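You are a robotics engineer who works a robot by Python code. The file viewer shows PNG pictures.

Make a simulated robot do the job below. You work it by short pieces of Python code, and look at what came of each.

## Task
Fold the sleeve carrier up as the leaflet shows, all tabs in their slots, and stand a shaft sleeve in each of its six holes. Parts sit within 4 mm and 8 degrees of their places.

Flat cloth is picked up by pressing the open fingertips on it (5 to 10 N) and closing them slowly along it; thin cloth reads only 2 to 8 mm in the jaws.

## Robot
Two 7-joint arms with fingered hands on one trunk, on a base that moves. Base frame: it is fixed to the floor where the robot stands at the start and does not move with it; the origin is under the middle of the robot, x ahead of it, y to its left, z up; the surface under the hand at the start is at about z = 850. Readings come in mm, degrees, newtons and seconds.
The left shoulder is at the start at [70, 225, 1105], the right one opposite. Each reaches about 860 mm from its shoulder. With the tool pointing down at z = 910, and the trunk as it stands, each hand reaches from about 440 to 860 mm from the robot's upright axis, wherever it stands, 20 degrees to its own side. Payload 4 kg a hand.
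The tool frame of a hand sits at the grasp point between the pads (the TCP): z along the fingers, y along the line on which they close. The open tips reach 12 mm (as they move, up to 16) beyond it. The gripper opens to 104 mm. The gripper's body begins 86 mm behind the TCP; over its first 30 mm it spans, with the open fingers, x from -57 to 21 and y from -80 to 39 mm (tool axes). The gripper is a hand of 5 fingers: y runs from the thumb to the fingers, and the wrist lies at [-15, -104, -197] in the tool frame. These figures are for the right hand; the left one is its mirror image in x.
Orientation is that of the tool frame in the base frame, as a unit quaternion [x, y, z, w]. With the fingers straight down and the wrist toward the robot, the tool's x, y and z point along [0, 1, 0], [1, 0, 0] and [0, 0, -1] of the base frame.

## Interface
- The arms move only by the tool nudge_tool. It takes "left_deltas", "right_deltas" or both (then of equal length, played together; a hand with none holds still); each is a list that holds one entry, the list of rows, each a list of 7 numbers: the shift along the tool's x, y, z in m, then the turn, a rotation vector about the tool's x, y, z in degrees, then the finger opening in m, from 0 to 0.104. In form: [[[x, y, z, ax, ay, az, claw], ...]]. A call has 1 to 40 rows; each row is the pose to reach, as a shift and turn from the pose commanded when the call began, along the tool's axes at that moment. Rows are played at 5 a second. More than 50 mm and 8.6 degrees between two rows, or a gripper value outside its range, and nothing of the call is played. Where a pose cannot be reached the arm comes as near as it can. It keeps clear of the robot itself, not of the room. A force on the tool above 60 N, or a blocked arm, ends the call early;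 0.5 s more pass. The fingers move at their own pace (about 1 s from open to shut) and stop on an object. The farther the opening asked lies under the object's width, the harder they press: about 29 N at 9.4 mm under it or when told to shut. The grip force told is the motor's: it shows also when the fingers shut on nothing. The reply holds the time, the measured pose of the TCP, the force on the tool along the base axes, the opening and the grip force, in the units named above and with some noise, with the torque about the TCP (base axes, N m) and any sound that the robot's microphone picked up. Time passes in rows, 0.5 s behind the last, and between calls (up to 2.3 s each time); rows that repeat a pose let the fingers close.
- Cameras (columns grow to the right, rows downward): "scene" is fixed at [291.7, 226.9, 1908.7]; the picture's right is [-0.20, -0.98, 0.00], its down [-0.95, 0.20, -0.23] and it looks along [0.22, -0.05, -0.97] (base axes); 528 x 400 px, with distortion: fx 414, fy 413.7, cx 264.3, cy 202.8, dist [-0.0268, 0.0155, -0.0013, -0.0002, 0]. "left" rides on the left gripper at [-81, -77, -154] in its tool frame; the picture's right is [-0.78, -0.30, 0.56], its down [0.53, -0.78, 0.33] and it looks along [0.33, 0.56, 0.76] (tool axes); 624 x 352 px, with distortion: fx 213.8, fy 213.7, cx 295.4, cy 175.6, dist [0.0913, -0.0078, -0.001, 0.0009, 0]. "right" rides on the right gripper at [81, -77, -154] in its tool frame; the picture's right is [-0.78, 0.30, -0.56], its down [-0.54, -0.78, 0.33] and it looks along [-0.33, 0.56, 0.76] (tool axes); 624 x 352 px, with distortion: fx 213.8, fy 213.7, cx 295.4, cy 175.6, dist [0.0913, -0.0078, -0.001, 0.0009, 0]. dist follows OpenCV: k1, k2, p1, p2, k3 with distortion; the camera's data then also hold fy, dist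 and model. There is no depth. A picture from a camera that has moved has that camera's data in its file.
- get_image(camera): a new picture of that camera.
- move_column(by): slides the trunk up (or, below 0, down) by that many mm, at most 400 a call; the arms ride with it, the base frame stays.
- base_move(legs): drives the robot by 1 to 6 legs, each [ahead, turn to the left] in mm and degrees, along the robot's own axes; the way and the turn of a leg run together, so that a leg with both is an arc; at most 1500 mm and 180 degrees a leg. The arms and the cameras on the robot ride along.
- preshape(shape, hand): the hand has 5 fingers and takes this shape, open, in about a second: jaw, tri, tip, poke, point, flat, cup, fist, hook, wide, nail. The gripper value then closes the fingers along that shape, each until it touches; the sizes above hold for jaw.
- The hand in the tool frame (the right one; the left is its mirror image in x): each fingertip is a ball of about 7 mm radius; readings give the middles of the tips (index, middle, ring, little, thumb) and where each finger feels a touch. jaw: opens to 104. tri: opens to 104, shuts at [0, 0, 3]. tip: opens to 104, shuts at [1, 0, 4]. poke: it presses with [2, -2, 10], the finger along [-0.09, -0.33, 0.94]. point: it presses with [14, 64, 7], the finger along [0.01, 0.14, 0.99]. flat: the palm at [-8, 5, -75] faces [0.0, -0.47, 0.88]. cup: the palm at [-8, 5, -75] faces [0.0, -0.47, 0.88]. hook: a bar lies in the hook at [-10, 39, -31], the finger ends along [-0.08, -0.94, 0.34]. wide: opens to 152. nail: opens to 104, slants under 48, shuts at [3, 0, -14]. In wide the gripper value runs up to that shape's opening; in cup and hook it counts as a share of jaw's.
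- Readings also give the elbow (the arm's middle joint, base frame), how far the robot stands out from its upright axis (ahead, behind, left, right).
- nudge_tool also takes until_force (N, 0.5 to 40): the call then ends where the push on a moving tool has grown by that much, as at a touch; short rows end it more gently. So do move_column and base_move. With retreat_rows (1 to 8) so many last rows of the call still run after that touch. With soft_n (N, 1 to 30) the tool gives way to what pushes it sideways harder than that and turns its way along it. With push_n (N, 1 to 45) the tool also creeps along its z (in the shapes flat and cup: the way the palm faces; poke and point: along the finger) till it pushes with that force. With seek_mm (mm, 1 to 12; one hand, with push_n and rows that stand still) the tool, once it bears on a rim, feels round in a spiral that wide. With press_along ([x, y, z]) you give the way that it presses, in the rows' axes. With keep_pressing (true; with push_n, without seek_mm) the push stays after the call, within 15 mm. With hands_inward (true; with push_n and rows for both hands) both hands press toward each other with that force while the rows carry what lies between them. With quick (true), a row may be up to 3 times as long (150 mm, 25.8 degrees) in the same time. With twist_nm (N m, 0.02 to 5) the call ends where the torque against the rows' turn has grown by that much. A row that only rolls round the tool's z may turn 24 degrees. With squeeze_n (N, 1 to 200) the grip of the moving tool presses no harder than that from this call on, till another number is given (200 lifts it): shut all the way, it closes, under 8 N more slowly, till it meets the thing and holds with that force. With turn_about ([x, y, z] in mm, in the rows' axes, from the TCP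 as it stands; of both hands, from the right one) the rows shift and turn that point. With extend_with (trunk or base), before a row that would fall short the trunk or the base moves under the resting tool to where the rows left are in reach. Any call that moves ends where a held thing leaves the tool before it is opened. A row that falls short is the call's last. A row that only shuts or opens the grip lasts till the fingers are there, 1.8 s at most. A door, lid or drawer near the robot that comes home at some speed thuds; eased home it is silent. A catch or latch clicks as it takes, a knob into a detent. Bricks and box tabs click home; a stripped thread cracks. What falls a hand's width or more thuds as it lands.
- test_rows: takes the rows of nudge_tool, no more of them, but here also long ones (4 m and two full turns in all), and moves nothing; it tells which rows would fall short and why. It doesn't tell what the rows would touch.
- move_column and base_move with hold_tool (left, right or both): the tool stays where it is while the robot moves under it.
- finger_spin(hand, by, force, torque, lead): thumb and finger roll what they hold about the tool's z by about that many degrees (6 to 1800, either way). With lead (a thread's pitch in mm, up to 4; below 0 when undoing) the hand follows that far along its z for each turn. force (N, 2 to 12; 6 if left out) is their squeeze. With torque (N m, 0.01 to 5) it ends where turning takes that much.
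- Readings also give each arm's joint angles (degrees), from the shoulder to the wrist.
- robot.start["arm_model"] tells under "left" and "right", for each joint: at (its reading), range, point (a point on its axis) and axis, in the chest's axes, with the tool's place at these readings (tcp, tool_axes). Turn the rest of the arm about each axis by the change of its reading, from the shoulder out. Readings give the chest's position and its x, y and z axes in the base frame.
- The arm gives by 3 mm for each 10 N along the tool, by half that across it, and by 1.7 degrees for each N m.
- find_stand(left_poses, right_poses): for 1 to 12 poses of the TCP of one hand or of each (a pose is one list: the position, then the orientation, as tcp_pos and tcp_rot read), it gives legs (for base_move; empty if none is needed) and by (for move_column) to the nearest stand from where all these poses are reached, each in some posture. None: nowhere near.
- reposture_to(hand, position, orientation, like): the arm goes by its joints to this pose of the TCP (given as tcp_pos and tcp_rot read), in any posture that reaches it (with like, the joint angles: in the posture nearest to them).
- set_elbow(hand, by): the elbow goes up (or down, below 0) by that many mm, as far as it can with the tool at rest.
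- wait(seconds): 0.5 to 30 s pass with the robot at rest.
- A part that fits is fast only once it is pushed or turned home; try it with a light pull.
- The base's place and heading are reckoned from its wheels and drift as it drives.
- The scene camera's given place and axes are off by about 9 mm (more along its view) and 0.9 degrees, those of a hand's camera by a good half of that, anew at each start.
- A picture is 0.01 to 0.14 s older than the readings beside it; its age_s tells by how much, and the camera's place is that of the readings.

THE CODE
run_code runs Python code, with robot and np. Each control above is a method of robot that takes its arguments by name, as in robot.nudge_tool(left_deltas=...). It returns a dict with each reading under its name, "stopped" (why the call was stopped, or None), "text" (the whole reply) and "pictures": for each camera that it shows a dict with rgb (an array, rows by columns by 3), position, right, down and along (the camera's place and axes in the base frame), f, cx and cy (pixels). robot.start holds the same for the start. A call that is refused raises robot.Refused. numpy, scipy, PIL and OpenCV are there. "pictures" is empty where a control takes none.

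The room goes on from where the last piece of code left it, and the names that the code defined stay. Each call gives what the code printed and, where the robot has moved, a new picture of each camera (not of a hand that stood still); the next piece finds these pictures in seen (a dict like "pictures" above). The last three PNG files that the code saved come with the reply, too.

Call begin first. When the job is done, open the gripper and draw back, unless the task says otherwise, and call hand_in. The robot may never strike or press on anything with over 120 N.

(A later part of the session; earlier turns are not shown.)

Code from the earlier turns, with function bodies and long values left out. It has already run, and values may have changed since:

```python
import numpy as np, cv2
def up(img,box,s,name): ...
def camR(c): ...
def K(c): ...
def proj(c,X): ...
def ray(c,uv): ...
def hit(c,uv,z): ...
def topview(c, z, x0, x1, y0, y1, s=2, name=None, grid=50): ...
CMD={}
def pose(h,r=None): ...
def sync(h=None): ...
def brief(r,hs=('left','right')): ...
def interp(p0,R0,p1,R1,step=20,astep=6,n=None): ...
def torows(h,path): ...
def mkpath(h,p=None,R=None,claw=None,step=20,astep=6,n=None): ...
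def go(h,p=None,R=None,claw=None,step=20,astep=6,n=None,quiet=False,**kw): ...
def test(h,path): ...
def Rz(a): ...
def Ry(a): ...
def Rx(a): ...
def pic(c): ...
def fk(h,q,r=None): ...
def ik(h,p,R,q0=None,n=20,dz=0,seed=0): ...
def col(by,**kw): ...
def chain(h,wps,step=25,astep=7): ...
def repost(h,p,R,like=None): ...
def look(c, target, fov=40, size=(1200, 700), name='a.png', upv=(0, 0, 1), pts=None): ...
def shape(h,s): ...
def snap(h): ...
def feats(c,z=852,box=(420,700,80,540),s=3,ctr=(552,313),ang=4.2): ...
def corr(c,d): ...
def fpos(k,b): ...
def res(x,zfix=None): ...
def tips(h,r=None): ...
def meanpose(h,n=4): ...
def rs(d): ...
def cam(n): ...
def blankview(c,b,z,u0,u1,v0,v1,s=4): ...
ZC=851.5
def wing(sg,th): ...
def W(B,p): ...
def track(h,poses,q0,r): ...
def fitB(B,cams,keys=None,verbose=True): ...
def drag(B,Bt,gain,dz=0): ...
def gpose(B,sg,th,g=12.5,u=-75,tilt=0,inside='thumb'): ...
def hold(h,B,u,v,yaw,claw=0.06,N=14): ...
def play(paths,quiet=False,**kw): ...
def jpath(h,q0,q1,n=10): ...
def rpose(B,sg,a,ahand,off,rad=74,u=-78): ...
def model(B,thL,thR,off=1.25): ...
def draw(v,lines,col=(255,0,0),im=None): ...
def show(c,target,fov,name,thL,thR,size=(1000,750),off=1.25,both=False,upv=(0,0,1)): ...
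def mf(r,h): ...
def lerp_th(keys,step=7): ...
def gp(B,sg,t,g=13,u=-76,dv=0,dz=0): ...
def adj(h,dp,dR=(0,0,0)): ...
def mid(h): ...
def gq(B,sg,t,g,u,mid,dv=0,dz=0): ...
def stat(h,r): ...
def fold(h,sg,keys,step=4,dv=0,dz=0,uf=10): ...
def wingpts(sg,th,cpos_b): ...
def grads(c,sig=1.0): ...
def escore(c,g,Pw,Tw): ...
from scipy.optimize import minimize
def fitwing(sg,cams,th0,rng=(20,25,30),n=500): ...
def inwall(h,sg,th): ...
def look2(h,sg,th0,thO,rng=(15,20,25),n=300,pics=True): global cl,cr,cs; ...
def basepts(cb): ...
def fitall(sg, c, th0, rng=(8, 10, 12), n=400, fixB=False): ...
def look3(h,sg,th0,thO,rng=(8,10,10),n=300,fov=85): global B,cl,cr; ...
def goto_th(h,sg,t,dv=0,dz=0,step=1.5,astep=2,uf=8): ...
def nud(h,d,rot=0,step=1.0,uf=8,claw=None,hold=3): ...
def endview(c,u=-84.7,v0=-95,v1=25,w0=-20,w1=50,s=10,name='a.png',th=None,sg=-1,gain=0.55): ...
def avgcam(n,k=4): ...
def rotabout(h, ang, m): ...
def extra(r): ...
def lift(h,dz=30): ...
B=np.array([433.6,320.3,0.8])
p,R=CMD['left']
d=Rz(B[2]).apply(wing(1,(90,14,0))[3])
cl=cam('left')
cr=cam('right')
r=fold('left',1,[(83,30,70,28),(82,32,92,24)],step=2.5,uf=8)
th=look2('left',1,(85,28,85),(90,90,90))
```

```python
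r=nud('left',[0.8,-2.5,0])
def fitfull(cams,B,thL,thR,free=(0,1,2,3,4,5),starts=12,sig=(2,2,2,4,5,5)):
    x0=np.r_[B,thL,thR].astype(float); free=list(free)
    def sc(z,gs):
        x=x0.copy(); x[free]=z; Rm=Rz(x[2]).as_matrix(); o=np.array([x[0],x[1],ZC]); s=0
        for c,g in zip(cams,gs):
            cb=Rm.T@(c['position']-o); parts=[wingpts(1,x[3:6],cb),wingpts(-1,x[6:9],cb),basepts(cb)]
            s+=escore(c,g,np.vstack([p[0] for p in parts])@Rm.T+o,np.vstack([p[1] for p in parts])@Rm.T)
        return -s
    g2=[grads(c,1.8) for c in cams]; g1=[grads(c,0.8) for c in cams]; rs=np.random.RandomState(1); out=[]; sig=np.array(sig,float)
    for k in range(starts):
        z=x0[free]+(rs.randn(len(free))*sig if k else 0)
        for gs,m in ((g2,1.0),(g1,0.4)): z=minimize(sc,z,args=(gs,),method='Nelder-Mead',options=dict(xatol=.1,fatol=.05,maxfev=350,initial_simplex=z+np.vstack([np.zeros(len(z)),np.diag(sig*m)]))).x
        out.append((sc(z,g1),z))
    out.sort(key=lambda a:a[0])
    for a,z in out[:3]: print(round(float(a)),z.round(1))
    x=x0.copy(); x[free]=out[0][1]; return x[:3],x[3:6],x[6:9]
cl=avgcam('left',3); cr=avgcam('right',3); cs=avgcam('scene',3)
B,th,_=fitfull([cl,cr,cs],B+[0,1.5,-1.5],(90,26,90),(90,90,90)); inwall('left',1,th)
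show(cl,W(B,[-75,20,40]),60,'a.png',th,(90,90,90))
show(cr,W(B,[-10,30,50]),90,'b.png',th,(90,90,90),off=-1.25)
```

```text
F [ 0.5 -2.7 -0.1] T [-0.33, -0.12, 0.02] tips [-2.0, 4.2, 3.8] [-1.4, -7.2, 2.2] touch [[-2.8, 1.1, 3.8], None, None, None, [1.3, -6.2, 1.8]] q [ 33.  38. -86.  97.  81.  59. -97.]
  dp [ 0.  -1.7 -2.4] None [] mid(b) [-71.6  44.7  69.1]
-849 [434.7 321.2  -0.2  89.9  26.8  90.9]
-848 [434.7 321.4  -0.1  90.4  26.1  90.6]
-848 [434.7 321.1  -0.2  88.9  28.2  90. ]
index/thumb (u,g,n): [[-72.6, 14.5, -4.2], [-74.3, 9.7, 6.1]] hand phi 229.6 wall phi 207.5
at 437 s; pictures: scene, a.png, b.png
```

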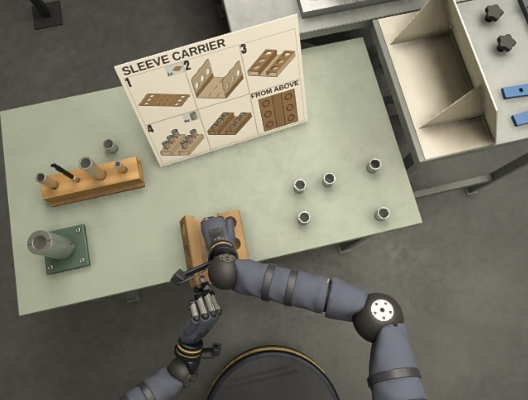

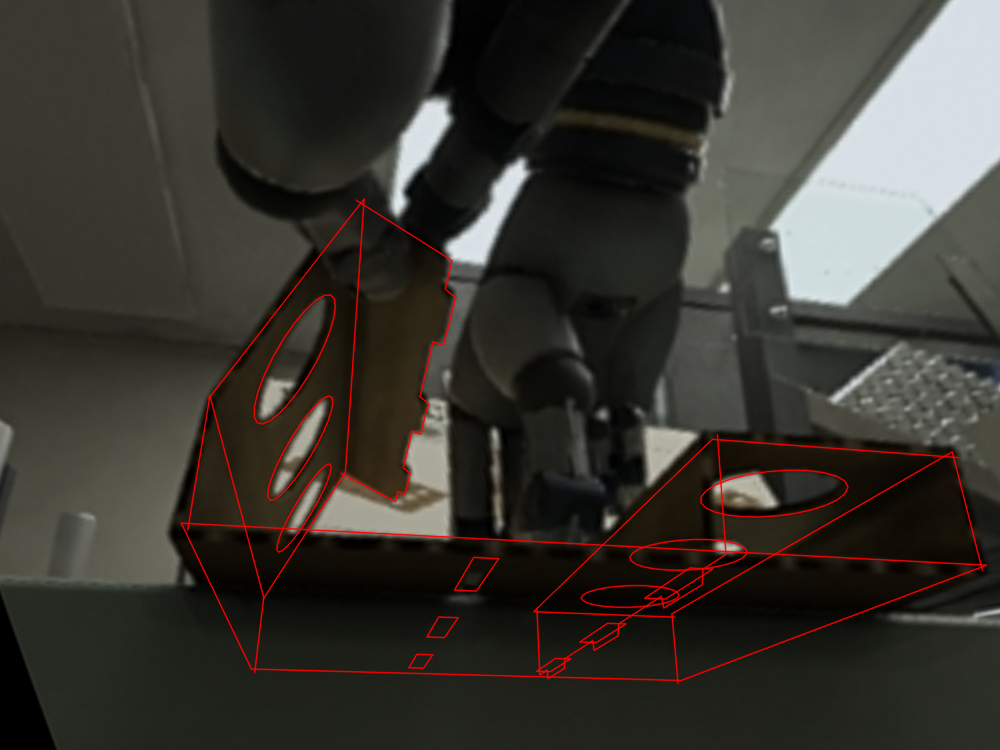

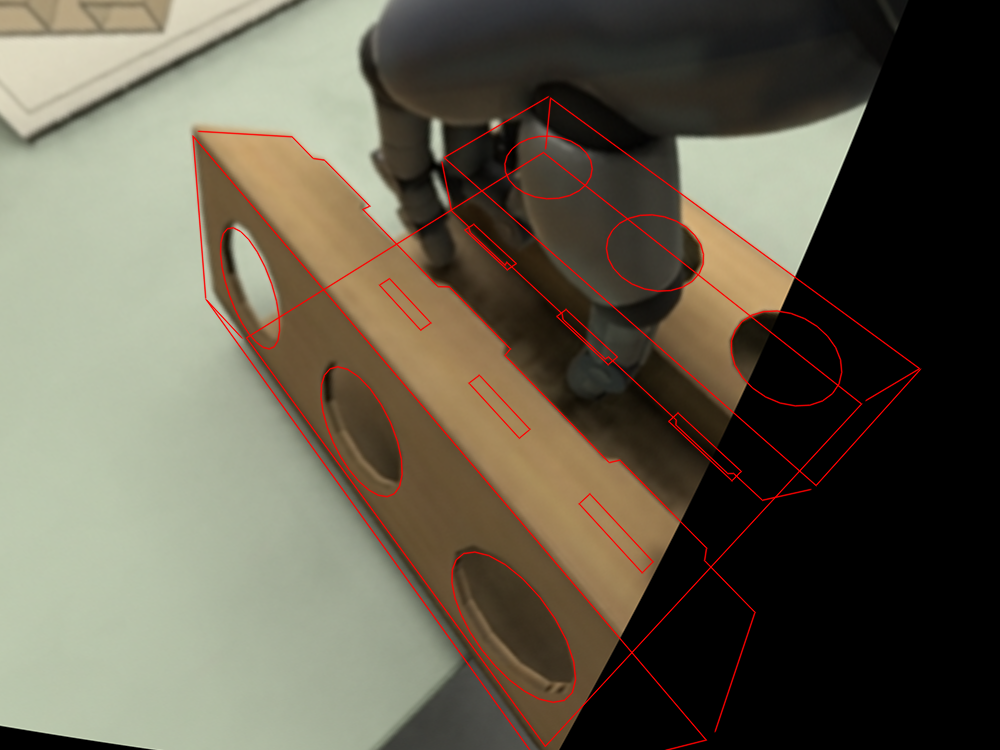

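```python
MID=mid('left'); G=12.0; UG=-75.8
r=goto_th('left',1,(90,38,92,22),dv=1.5,dz=0.5)
r=fold('left',1,[(90,38,92,22),(91,60,93,20)],step=2,dv=1.5,dz=0.5,uf=7)
cl=avgcam('left',3); cr=avgcam('right',3); cs=avgcam('scene',3)
B,th,_=fitfull([cl,cr,cs],B,(92,57,95),(90,90,90),starts=8,sig=(1,1,1,4,5,5)); inwall('left',1,th)
endview(cl,u=-83.5,v0=-30,v1=95,w1=70,s=8)
show(cr,W(B,[-10,30,40]),90,'b.png',th,(90,90,90),off=-1.25)
```

```text
F [-1.8 -1.8 -0.1] T [-0.3, -0.12, 0.06] tips [-2.0, 4.2, 3.8] [-1.5, -6.4, 2.3] touch [[-2.3, 1.9, 4.3], None, None, None, [1.5, -6.1, 0.4]] q [  35.   40.  -87.  100.   84.   52. -108.]
  dp [-1.4 -0.2 -1.1] dR [-0.3 -0.1  0.1] None []
  F [-0.9 -2.  -0.4] T [-0.2, -0.06, -0.04] tips [-2.0, 4.2, 3.8] [-1.1, -6.5, 2.2] touch [[-3.0, 2.0, 4.1], None, None, None, [1.0, -5.0, 0.3]] q [  36.   40.  -86.  103.   98.   39. -137.]
  dp [-1.5 -1.1  0.8] dR [-0.3 -0.3 -0.3] None []
-827 [435.1 321.3  -0.6  96.2  50.9  97.2]
-826 [435.1 321.3  -0.6  96.4  50.4  97.4]
-826 [435.  321.2  -0.7  96.1  50.9  97.3]
index/thumb (u,g,n): [[-74.0, 15.8, -4.5], [-75.6, 11.4, 5.3]] hand phi 263.7 wall phi 244.3
at 443 s; pictures: scene, left, a.png, b.png
```

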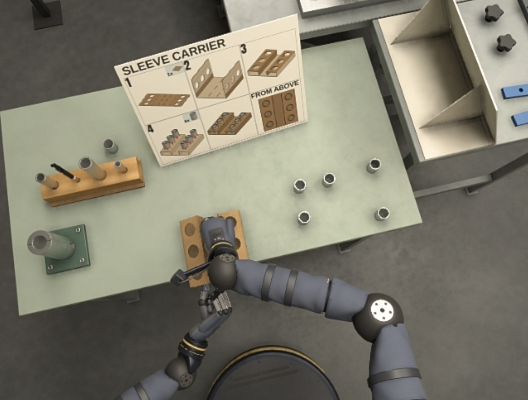

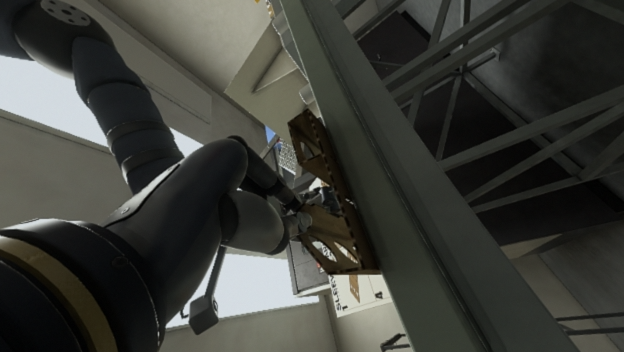

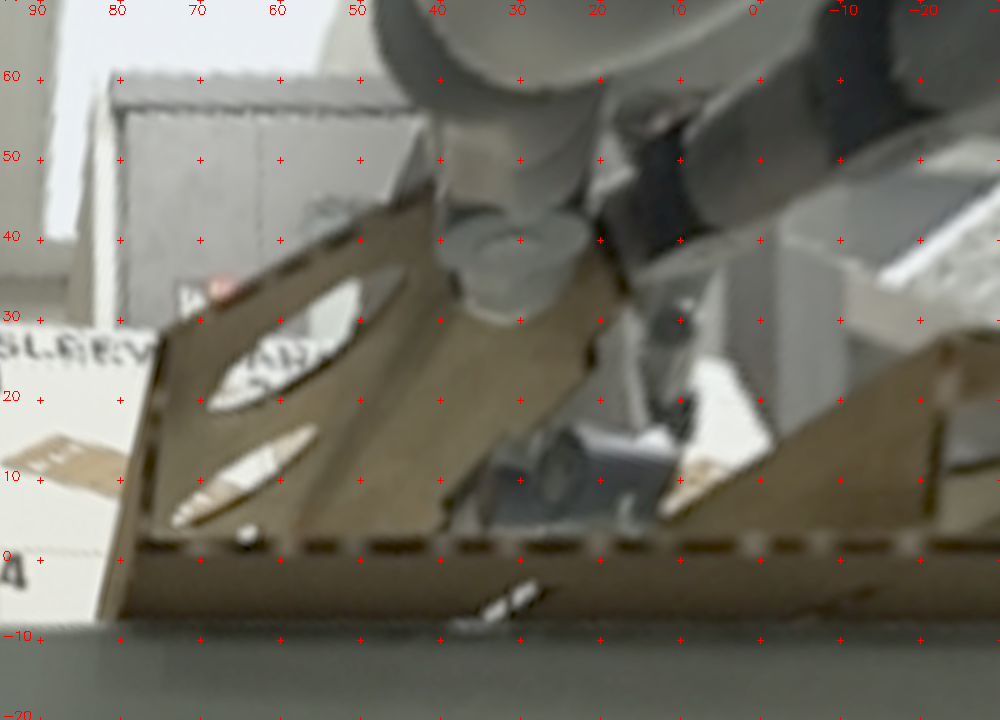

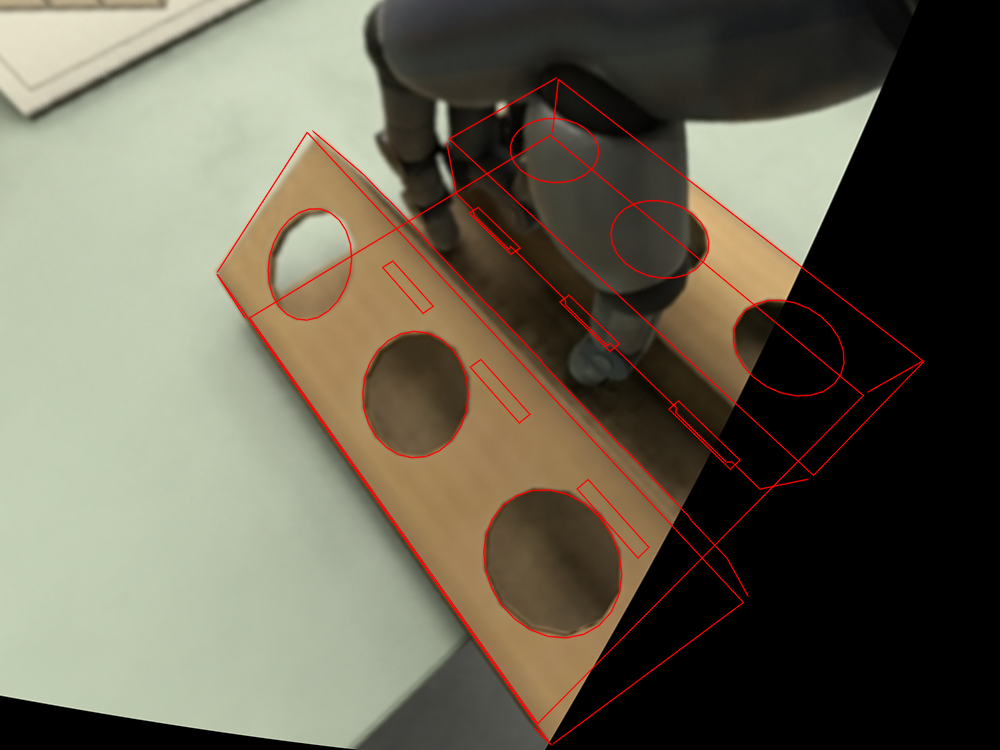

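```python
G=13.0; UG=Rz(-B[2]).apply(CMD['left'][0]-[B[0],B[1],ZC])[0]+0.0; print(UG)
r=goto_th('left',1,(91,80,97,10),dv=1.0,dz=0)
cl=avgcam('left',3); cr=avgcam('right',3)
B,th,_=fitfull([cl,cr],B,(92,78,97),(90,90,90),starts=8,sig=(1,1,1,4,5,5)); inwall('left',1,th)
endview(cl,u=-83.5,v0=-30,v1=95,w1=50,s=9)
show(cr,W(B,[-10,30,30]),90,'b.png',th,(90,90,90),off=-1.25)
```

```text
-76.35753899186183
  F [ 0.  -1.7  0.2] T [-0.13, -0.05, -0.03] tips [-2.0, 4.2, 3.8] [1.4, -5.8, 1.9] touch [[-1.6, 1.6, 4.0], None, None, None, [2.3, -4.2, 1.1]] q [  39.   40.  -89.  103.  111.   36. -158.]
  dp [-1.  -0.4 -0.9] dR [-0.3 -0.2 -0.3] None []
-525 [435.1 321.3  -0.6  94.9  74.3  81.6]
-525 [435.1 321.3  -0.5  94.8  74.4  81.5]
-525 [435.2 321.3  -0.5  94.8  74.3  81.6]
index/thumb (u,g,n): [[-73.6, 17.1, 1.6], [-75.5, 9.5, 9.0]] hand phi 277.7 wall phi 250.8
at 447 s; pictures: scene, left, a.png, b.png
```

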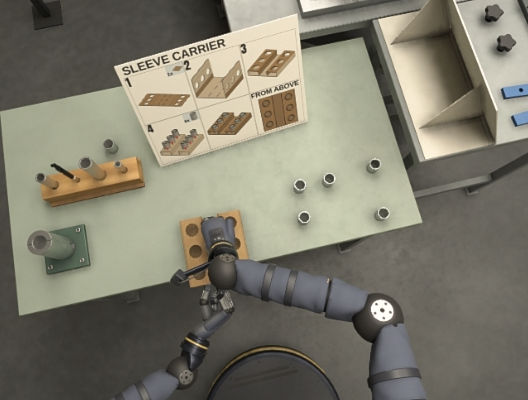

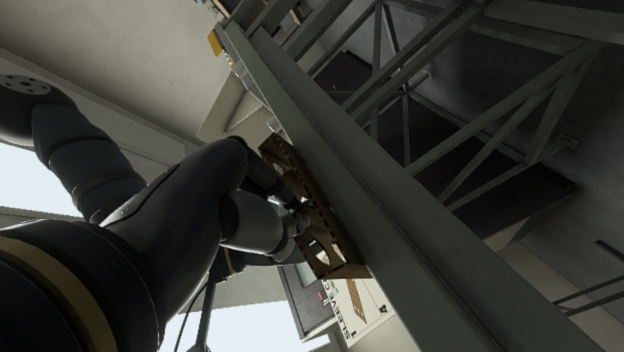

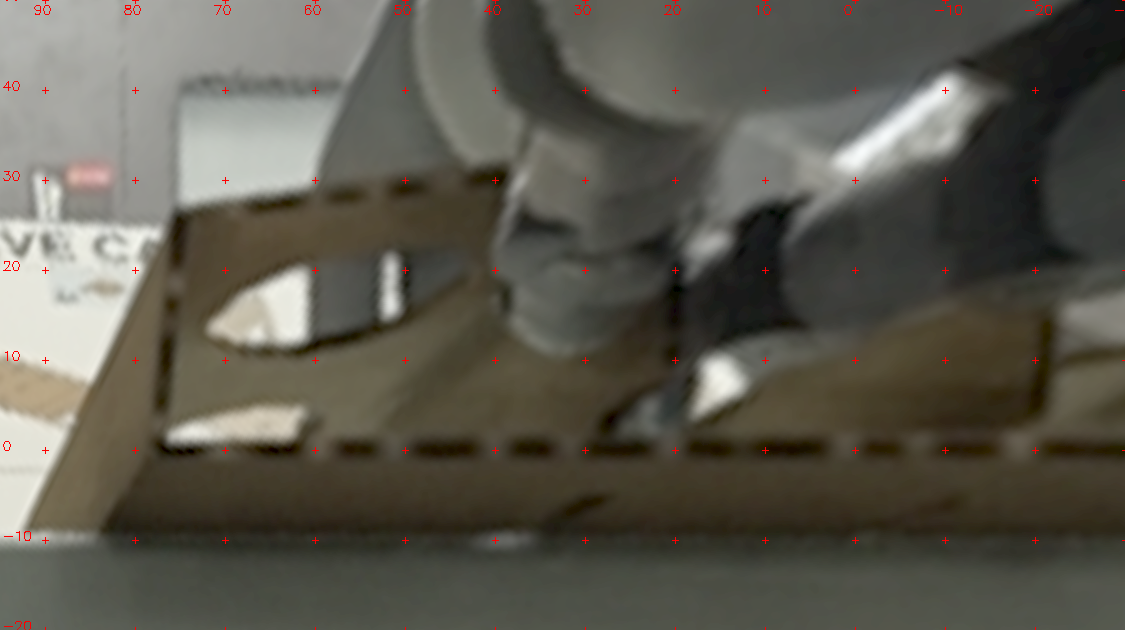

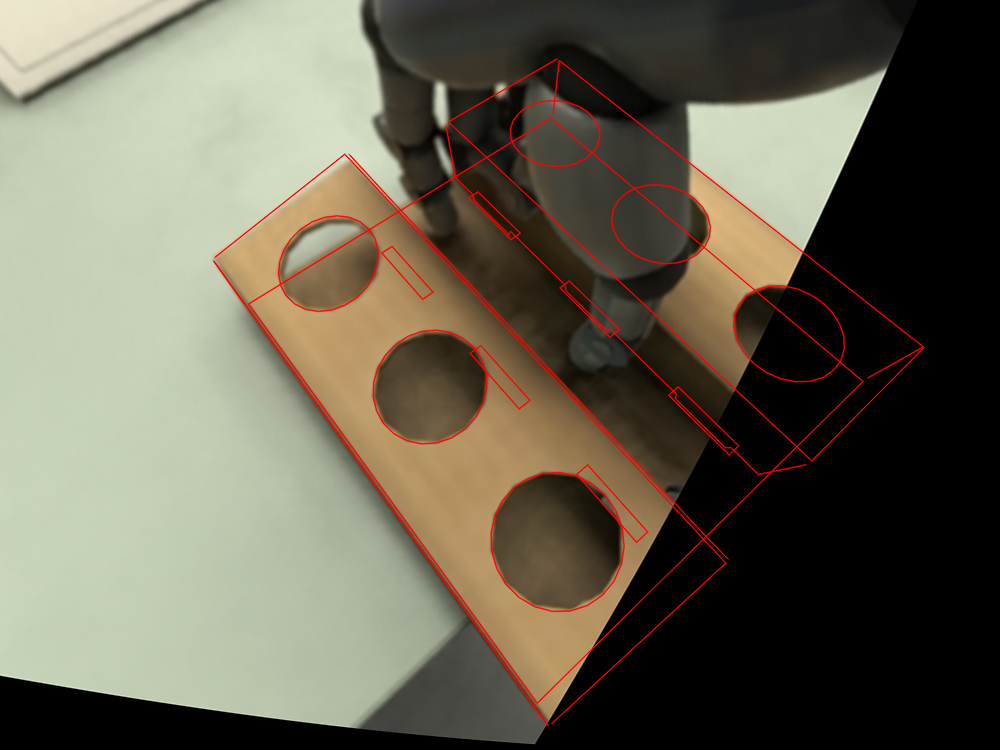

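```python
def ev(h,name='a.png'):
    c=avgcam(h,5); sg=1 if h=='left' else -1
    a=endview(c,u=-83.5,v0=-30 if sg>0 else -90,v1=90 if sg>0 else 30,w0=-15,w1=40,s=11,name=name,gain=0.45); return c
r=nud('left',[0,2.0,-4]); print(extra(r))
cl=ev('left')
```

```text
F [ 0.4 -3.  -0. ] T [-0.13, -0.05, -0.07] tips [-2.4, 5.9, 5.2] [1.4, -5.8, 1.9] touch [[-2.7, 1.8, 4.9], None, None, None, [2.0, -3.1, 0.7]] q [  39.   40.  -89.  103.  110.   36. -157.]
  dp [-1.5 -1.9 -0.3] None [] mid(b) [-74.3  21.1  18.1]
[]
at 449 s; pictures: scene, left, a.png
```

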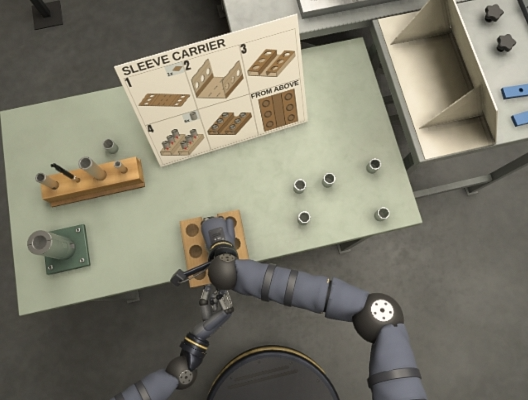

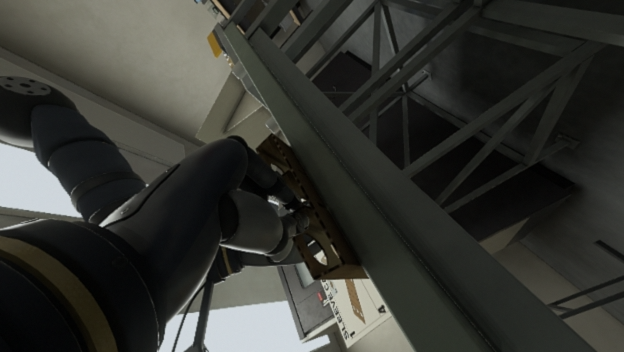

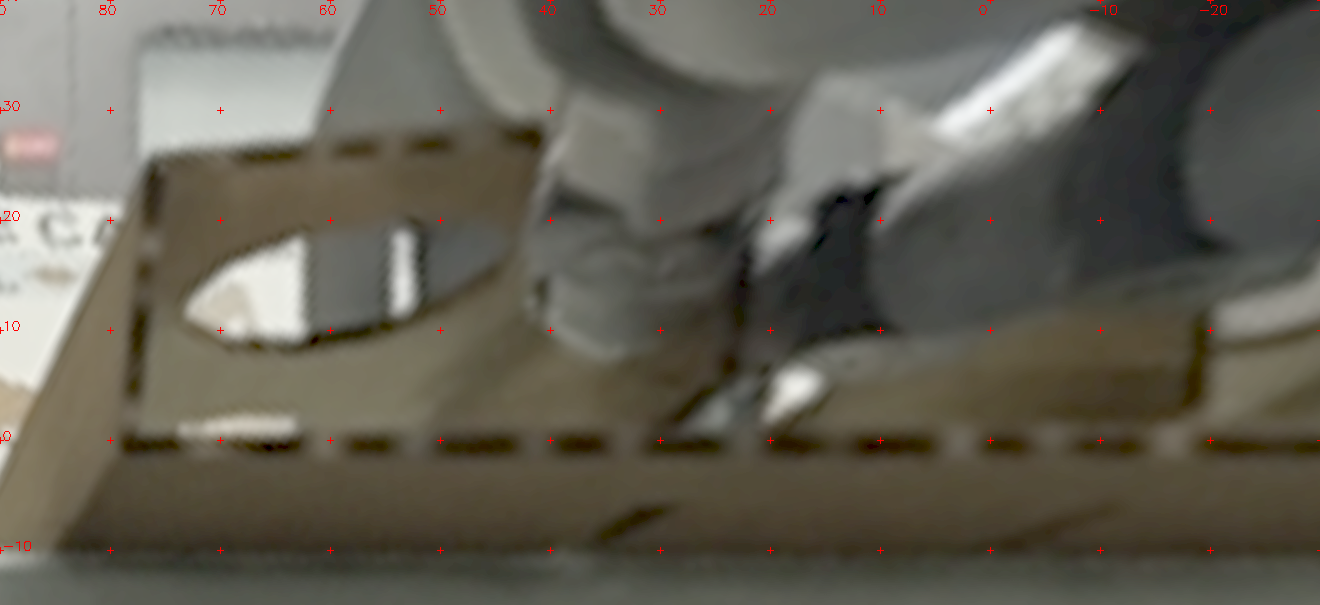

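```python
r=nud('left',[0,0.9,-0.5],hold=1); print(extra(r))
r=nud('left',[0,0,-8.5],step=0.6,uf=6); print(extra(r))
cl=ev('left')
```

```text
F [-1.  -3.2  0. ] T [-0.09, -0.04, -0.05] tips [-2.4, 5.9, 5.2] [1.4, -5.8, 1.9] touch [[-2.3, 2.1, 5.2], None, None, None, [2.0, -2.9, 1.1]] q [  39.   40.  -90.  103.  110.   36. -157.]
  dp [-1.5 -2.6 -0.1] None [] mid(b) [-74.3  21.3  17.8]
[]
  F [-2.5 -2.2  1. ] T [-0.07, 0.01, -0.04] tips [-0.9, 4.9, 4.0] [1.8, -6.0, 1.7] touch [[-0.5, 1.0, 4.2], None, None, None, [2.3, -2.5, 1.7]] q [  38.   40.  -89.  102.  109.   36. -156.]
  dp [0. 0. 0.] stopped in row 11 (left hand): the force on the tool changed by as much as was asked; the commanded pose now lies on the row's line, as far along as the tool got [] mid(b) [-75.1  22.6  17.2]
["stopped in row 11 (left hand): the force on the tool changed by as much as was asked; the commanded pose now lies on the row's line, as far along as the tool got"]
at 452 s; pictures: scene, a.png
```

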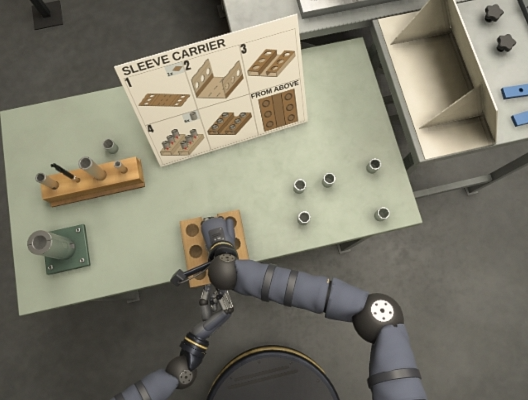

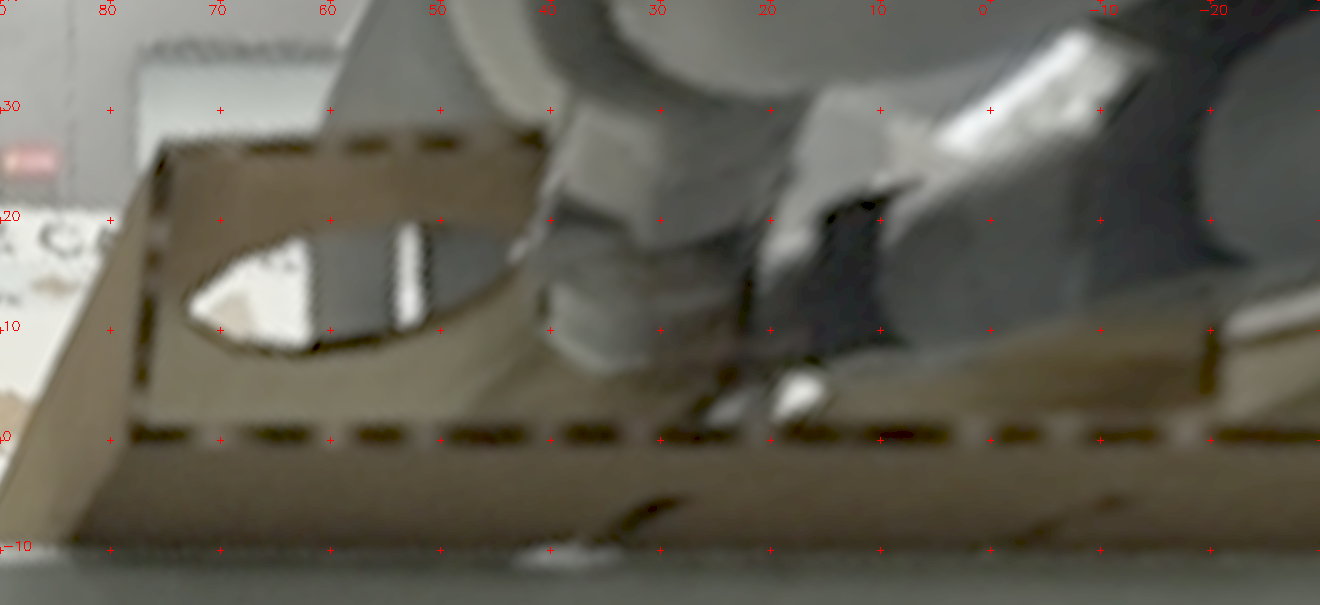

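```python
r=nud('left',[-0.8,0,-1.0],hold=2,uf=8); print(extra(r))
for i in range(5):
    d=Rz(-B[2]).apply(rotabout('left',2.5,mid('left')))
    r=nud('left',d+[0,0.7,0],rot=2.5,hold=2,uf=8); e=extra(r); print(e)
    if any('click' in l for l in e): break
cl=ev('left')
```

```text
F [ 0.2 -3.7  2.2] T [-0.06, -0.01, -0.04] tips [-0.9, 4.9, 4.0] [1.9, -5.6, 1.7] touch [[-1.3, 1.2, 3.8], None, None, None, [1.9, -1.8, 2.3]] q [  38.   40.  -89.  102.  110.   36. -157.]
  dp [0.7 0.1 1.1] None [] mid(b) [-75.2  22.5  17.3]
[]
  F [ 0.  -4.1  2.3] T [-0.08, -0.02, -0.08] tips [-0.9, 4.9, 4.0] [1.9, -5.6, 1.7] touch [[-1.3, 1.8, 4.1], None, None, None, [1.0, -2.2, 1.2]] q [  39.   40.  -90.  103.  113.   36. -161.]
  dp [1.9 0.1 1.6] None [] mid(b) [-74.   23.2  17.9]
[]
  F [ 0.1 -4.5  1.9] T [-0.13, -0.04, -0.07] tips [-1.0, 5.0, 4.7] [1.9, -5.6, 1.7] touch [[-1.0, 2.3, 4.2], None, None, None, [2.4, -3.6, 1.2]] q [  40.   40.  -91.  104.  117.   36. -165.]
  dp [ 1.8 -0.5  1.7] None [] mid(b) [-73.7  23.3  17.9]
[]
  F [ 1.8 -6.2  1.5] T [-0.13, -0.07, -0.08] tips [-1.0, 5.0, 4.7] [-0.5, -6.3, 2.2] touch [[-1.1, 1.8, 4.1], None, None, None, [2.9, -4.1, 0.6]] q [  42.   41.  -93.  105.  121.   37. -170.]
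  dp [ 0.9 -1.9  1.3] None [] mid(b) [-74.4  23.2  16.5]
[]
  F [ 2.  -7.1  3.3] T [-0.15, -0.06, -0.13] tips [-0.8, 5.4, 4.3] [-1.0, -6.7, 1.7] touch [[-2.5, 1.8, 5.0], None, None, None, [1.2, -3.9, 0.2]] q [  46.   40.  -98.  105.  124.   40. -172.]
  dp [ 0.9 -2.4  1.5] None [] mid(b) [-74.8  23.5  16.5]
[]
  F [ 1.6 -5.7  3.2] T [-0.19, -0.1, -0.16] tips [-1.2, 5.3, 4.5] [-1.0, -6.7, 1.7] touch [[-1.4, 2.4, 5.6], None, None, None, [0.3, -4.6, -1.6]] q [  52.   40. -104.  106.  127.   43. -172.]
  dp [ 1.3 -1.2  2. ] None [] mid(b) [-74.3  25.4  16.8]
[]
at 458 s; pictures: scene, left, a.png
```

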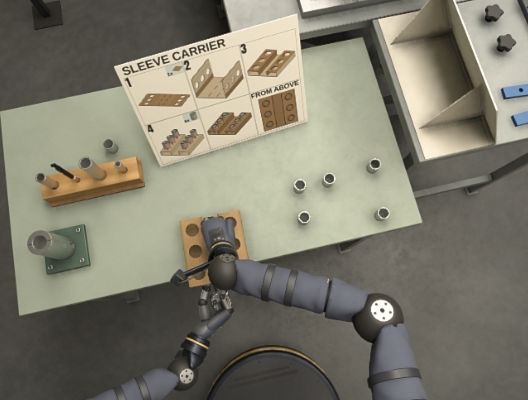

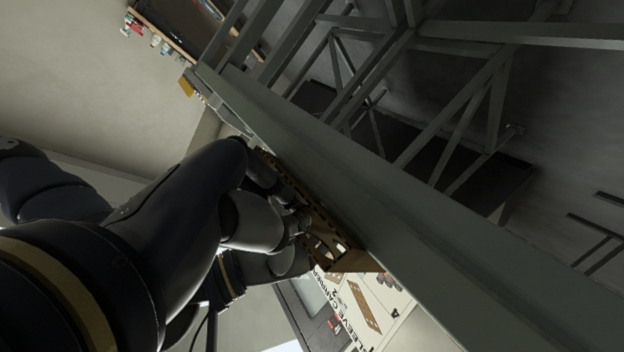

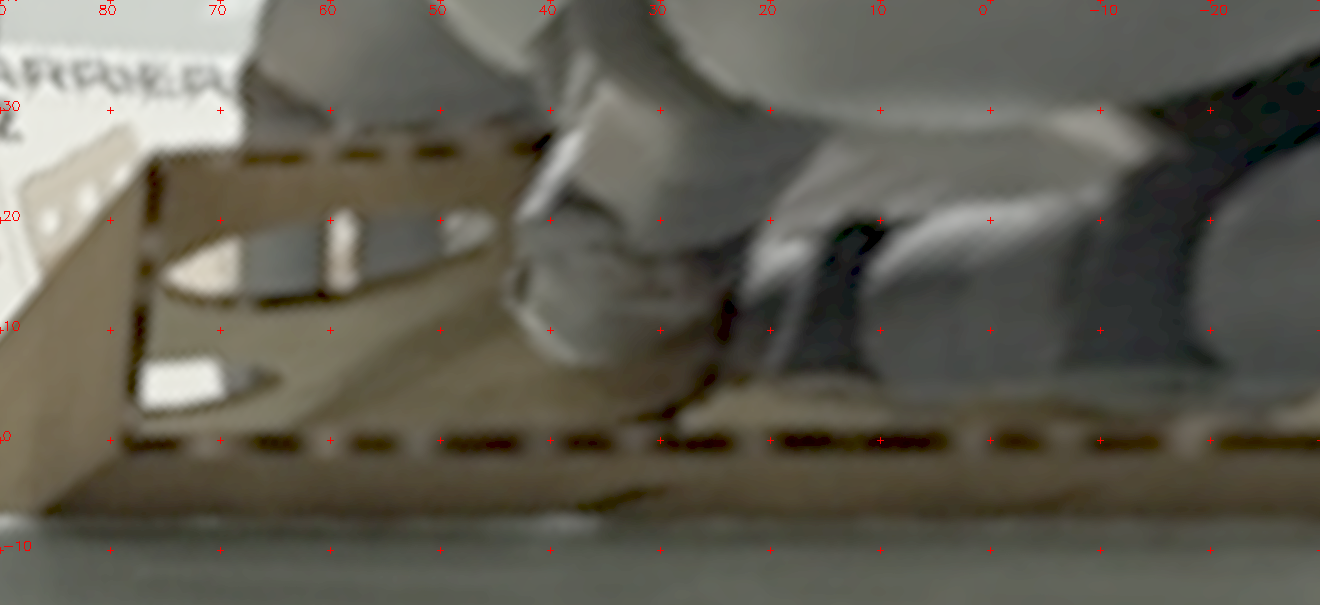

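```python
d=Rz(-B[2]).apply(rotabout('left',-9,mid('left')))
r=nud('left',d+[0.6,-1.5,2.5],rot=-9); print(extra(r))
cl=ev('left'); cr=avgcam('right',4); cs=avgcam('scene',4)
B2,th,_=fitfull([cr,cs],B,(93,82,97),(90,90,90),starts=8,sig=(1,1,1,3,3,3))
Bs=B; B=B2
show(cr,W(B,[-10,30,30]),90,'b.png',th,(90,90,90),off=-1.25); B=Bs
```

```text
F [ 0.2 -4.8 -0.1] T [-0.04, 0.01, -0.08] tips [-1.2, 5.3, 4.5] [-0.6, -5.8, 1.8] touch [[-2.2, 2.2, 5.8], None, None, None, [-0.4, -1.4, 2.4]] q [  52.   39. -106.  104.  118.   45. -157.]
  dp [0.3 0.2 0.2] None [] mid(b) [-74.7  24.9  17.6]
[]
-636 [435.3 322.6  -1.6  94.9  80.4 105. ]
-636 [435.3 322.6  -1.5  94.8  80.4 104.9]
-636 [435.3 322.7  -1.5  95.   80.4 105. ]
at 460 s; pictures: scene, left, a.png, b.png
```

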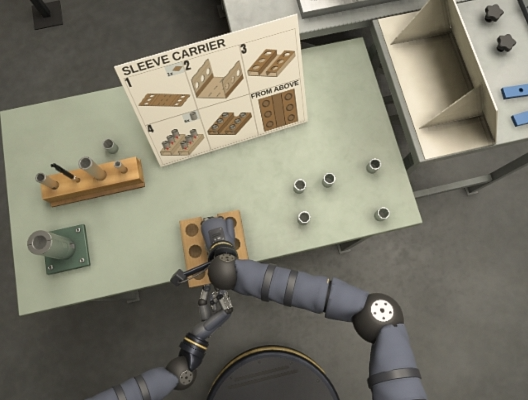

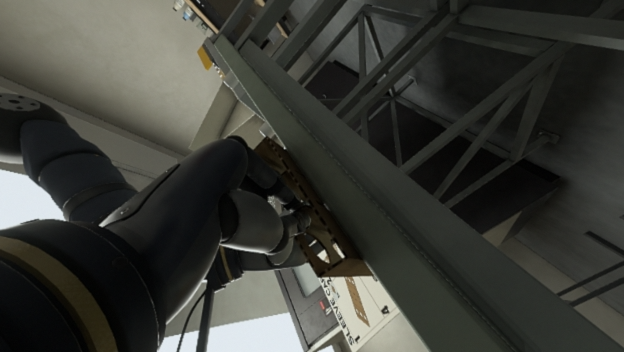

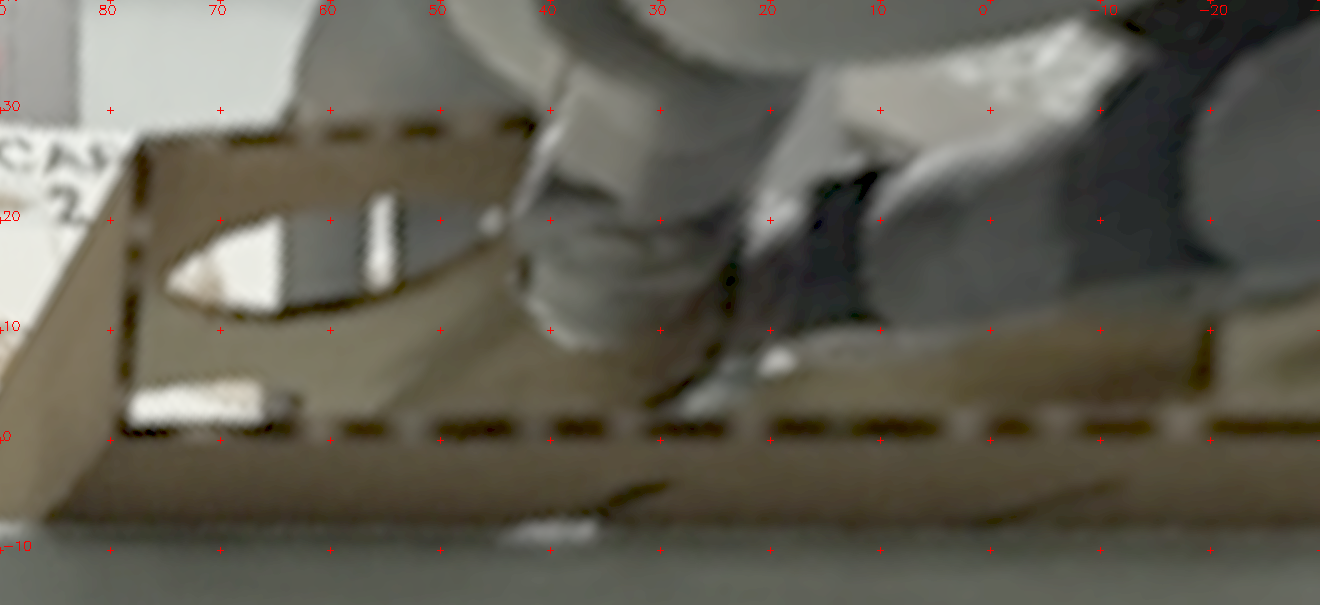

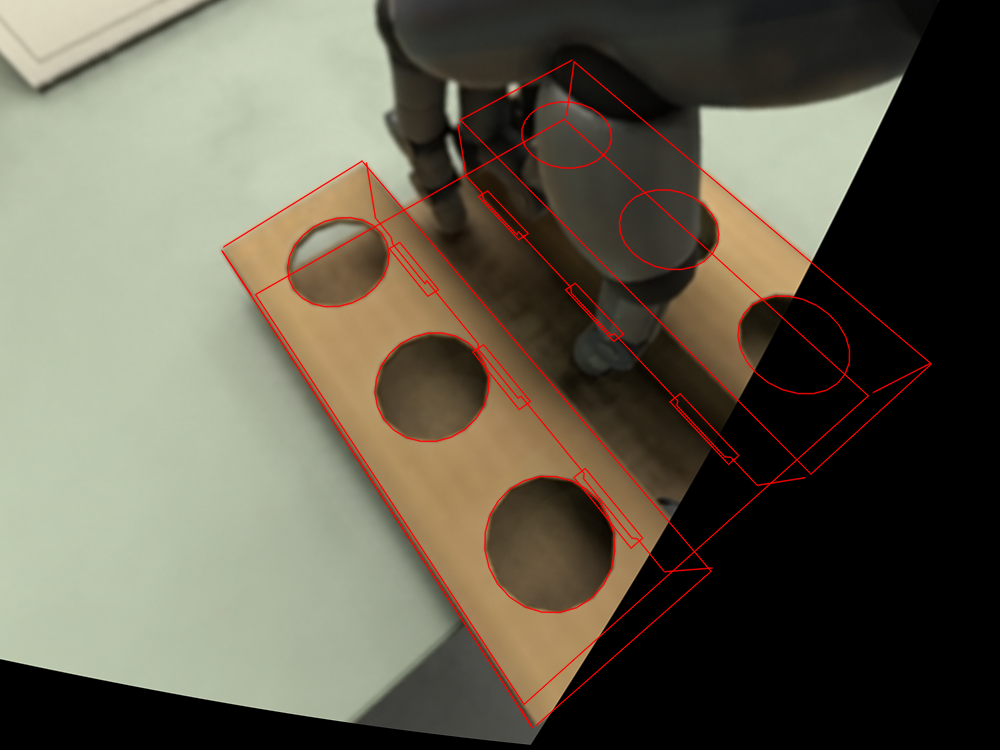

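```python
r=nud('left',[0,-0.4,0],hold=1); print(extra(r))
for i in range(5):
    r=nud('left',[0,0,-1.8],step=0.6,uf=15,hold=2); e=extra(r); print(e)
    if any('click' in l for l in e) or mf(r,'left')[2]>8.5: break
cl=ev('left')
```

```text
F [ 0.  -3.6  0.2] T [-0.02, 0.0, -0.02] tips [-0.1, 5.2, 4.5] [-0.6, -5.8, 1.8] touch [[-2.3, 2.6, 4.3], None, None, None, [0.1, -2.3, 2.2]] q [  52.   39. -106.  104.  118.   45. -157.]
  dp [0.3 0.4 0.2] None [] mid(b) [-74.7  24.6  18.1]
[]
  F [-0.2 -4.   1.9] T [-0.03, 0.03, -0.07] tips [-0.1, 5.2, 4.5] [-0.6, -5.8, 1.8] touch [[-2.4, 0.8, 4.6], None, None, None, [0.0, -2.2, 2.1]] q [  52.   39. -106.  104.  117.   45. -156.]
  dp [0.2 1.3 0.8] None [] mid(b) [-74.8  25.6  16.9]
[]
  F [-0.8 -2.6  3.8] T [-0.03, -0.02, -0.08] tips [-0.1, 5.2, 4.5] [-0.6, -5.8, 1.8] touch [[-1.7, 1.2, 4.9], None, None, None, [1.2, -1.9, 2.0]] q [  52.   39. -106.  103.  117.   45. -156.]
  dp [0.2 1.2 2.3] None [] mid(b) [-74.8  25.4  16.6]
[]
  F [-1.2 -2.   8.3] T [-0.07, -0.05, -0.04] tips [-0.1, 5.2, 4.5] [0.9, -5.9, 1.8] touch [[-1.5, 0.3, 3.9], None, None, None, [1.5, -2.1, 1.4]] q [  52.   39. -106.  103.  117.   45. -156.]
  dp [ 1.  -0.8  2.8] None [] mid(b) [-74.   23.4  16.1]
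[]
  F [-1.7 -1.3  9.9] T [-0.05, 0.0, -0.06] tips [-0.1, 5.2, 4.5] [0.9, -5.9, 1.8] touch [[-2.0, 1.2, 3.7], None, None, None, [1.2, -2.1, 2.6]] q [  52.   39. -106.  103.  116.   45. -156.]
  dp [ 1.  -0.6  4.4] None [] mid(b) [-74.   23.6  15.9]
[]
at 466 s; pictures: scene, a.png
```

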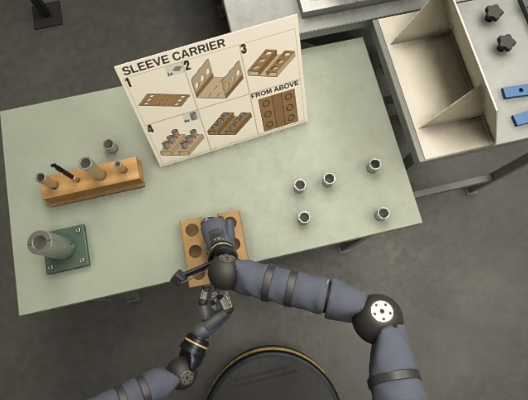

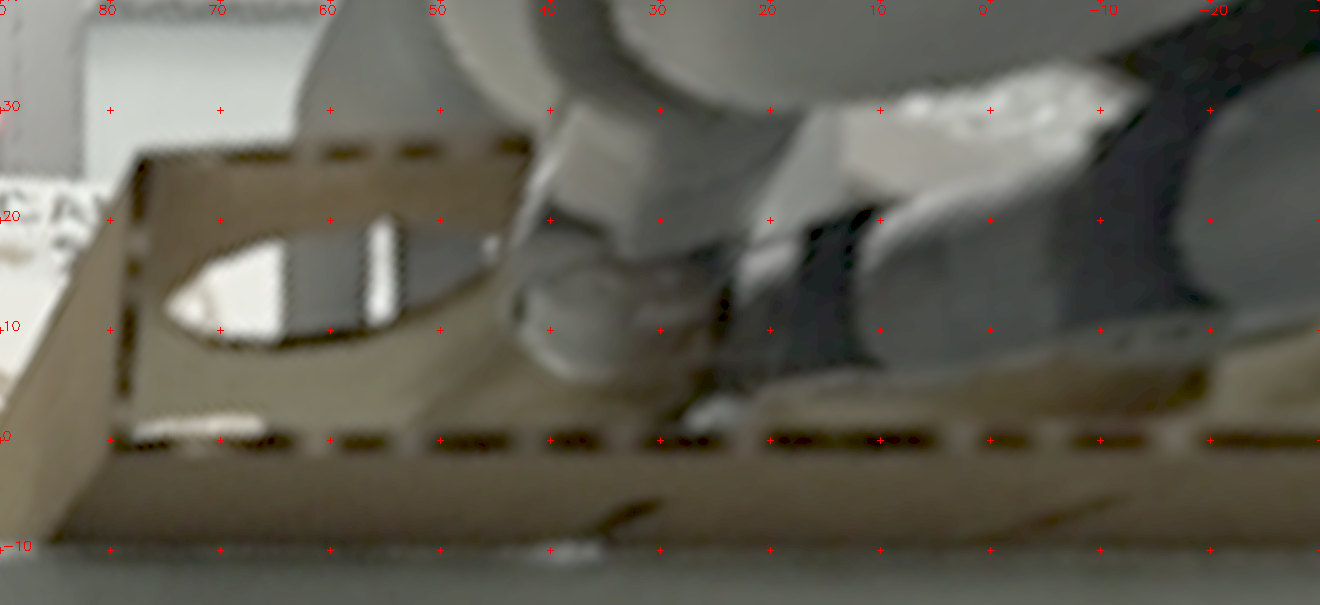

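```python
r=nud('left',[0.5,0,2.2],step=0.6,uf=15,hold=2); print(extra(r))
for i in range(6):
    d=Rz(-B[2]).apply(rotabout('left',-4,mid('left')))
    r=nud('left',d+[0,-0.6,0],rot=-4,hold=2,uf=8); e=extra(r); print(e)
    if any('click' in l for l in e): break
cl=ev('left')
```

```text
F [-1.  -2.2  7.3] T [-0.03, -0.03, -0.06] tips [-0.1, 5.2, 4.5] [0.3, -5.8, 2.3] touch [[-1.2, 0.8, 4.0], None, None, None, [0.3, -2.0, 1.4]] q [  52.   39. -106.  103.  117.   45. -156.]
  dp [ 0.5 -0.8  2.8] None [] mid(b) [-73.7  23.4  16.2]
[]
  F [-0.8 -2.5  6.2] T [-0.03, -0.02, -0.06] tips [-0.1, 5.2, 4.5] [0.3, -5.8, 2.3] touch [[-1.2, 0.7, 3.9], None, None, None, [-0.2, -1.9, 1.8]] q [  50.   39. -105.  102.  112.   45. -149.]
  dp [ 0.5 -0.1  2.6] None [] mid(b) [-73.7  23.4  16.1]
[]
  F [-0.8 -1.   5.6] T [0.0, -0.02, -0.03] tips [-2.3, 5.7, 4.4] [1.3, -5.4, 2.0] touch [[-1.3, 1.6, 3.7], None, None, None, [-0.1, -1.5, 2.1]] q [  49.   39. -105.  100.  107.   46. -143.]
  dp [0.5 0.4 2.5] None [] mid(b) [-73.9  22.9  15.3]
[]
  F [-0.8  0.1  6.6] T [0.01, -0.01, -0.06] tips [-2.3, 3.8, 2.3] [0.6, -6.4, 2.2] touch [[-1.2, 1.5, 3.6], None, None, None, [-0.2, -2.2, 1.4]] q [  48.   38. -104.   99.  103.   48. -138.]
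  dp [0.5 0.7 2.4] None [] mid(b) [-74.9  24.1  14.9]
[]
  F [-2.7  0.8  6.7] T [0.01, -0.01, -0.04] tips [-2.3, 3.8, 2.3] [1.1, -5.4, 2.5] touch [[-1.2, 0.7, 3.9], None, None, None, [0.1, -2.6, 2.2]] q [  47.   38. -104.   98.  100.   49. -132.]
  dp [0.7 1.2 2.1] None [] mid(b) [-74.5  23.5  14.9]
[]
  F [-2.4  1.2  7.1] T [0.0, 0.0, -0.05] tips [-2.3, 3.8, 2.3] [2.2, -6.3, 2.2] touch [[0.1, 1.8, 3.9], None, None, None, [0.1, -1.5, 1.4]] q [  46.   37. -103.   96.   96.   52. -126.]
  dp [0.7 1.6 1.9] None [] mid(b) [-74.7  23.8  15.1]
[]
  F [-2.7  1.2  7. ] T [0.07, -0.04, -0.03] tips [-2.3, 3.8, 2.3] [1.1, -7.1, 1.8] touch [[-0.6, 0.9, 3.3], None, None, None, [-0.5, -2.5, 1.8]] q [  45.   37. -103.   94.   94.   53. -121.]
  dp [1.  2.1 2.3] None [] mid(b) [-74.6  24.   14.9]
[]
at 474 s; pictures: scene, left, a.png
```

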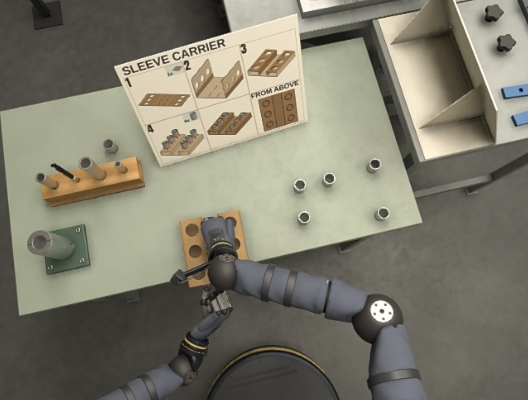

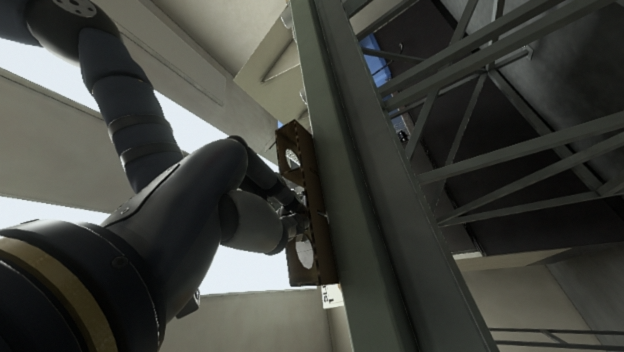

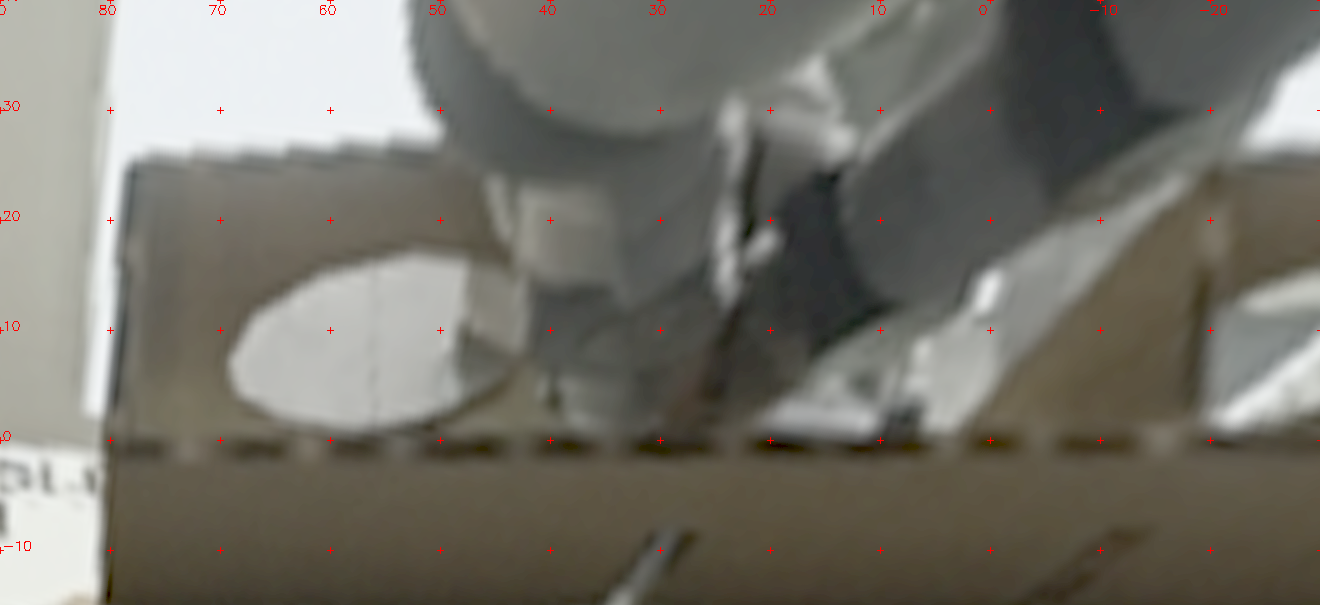

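```python
for i in range(3):
    r=nud('left',[0.6,0,1.3],step=0.6,uf=15,hold=2); e=extra(r); print(e)
    if any('click' in l for l in e): break
cl=ev('left')
```

```text
F [-1.5 -1.2  2.6] T [-0.01, -0.02, -0.03] tips [-2.3, 3.8, 2.3] [0.1, -7.4, 2.5] touch [[-1.1, 0.8, 4.3], None, None, None, [-1.0, -3.3, 1.7]] q [  45.   37. -103.   95.   94.   53. -121.]
  dp [0.3 0.3 0.2] None ['heard: click, click, click'] mid(b) [-74.3  22.2  13.6]
['heard: click, click, click']
at 475 s; pictures: scene, a.png
```

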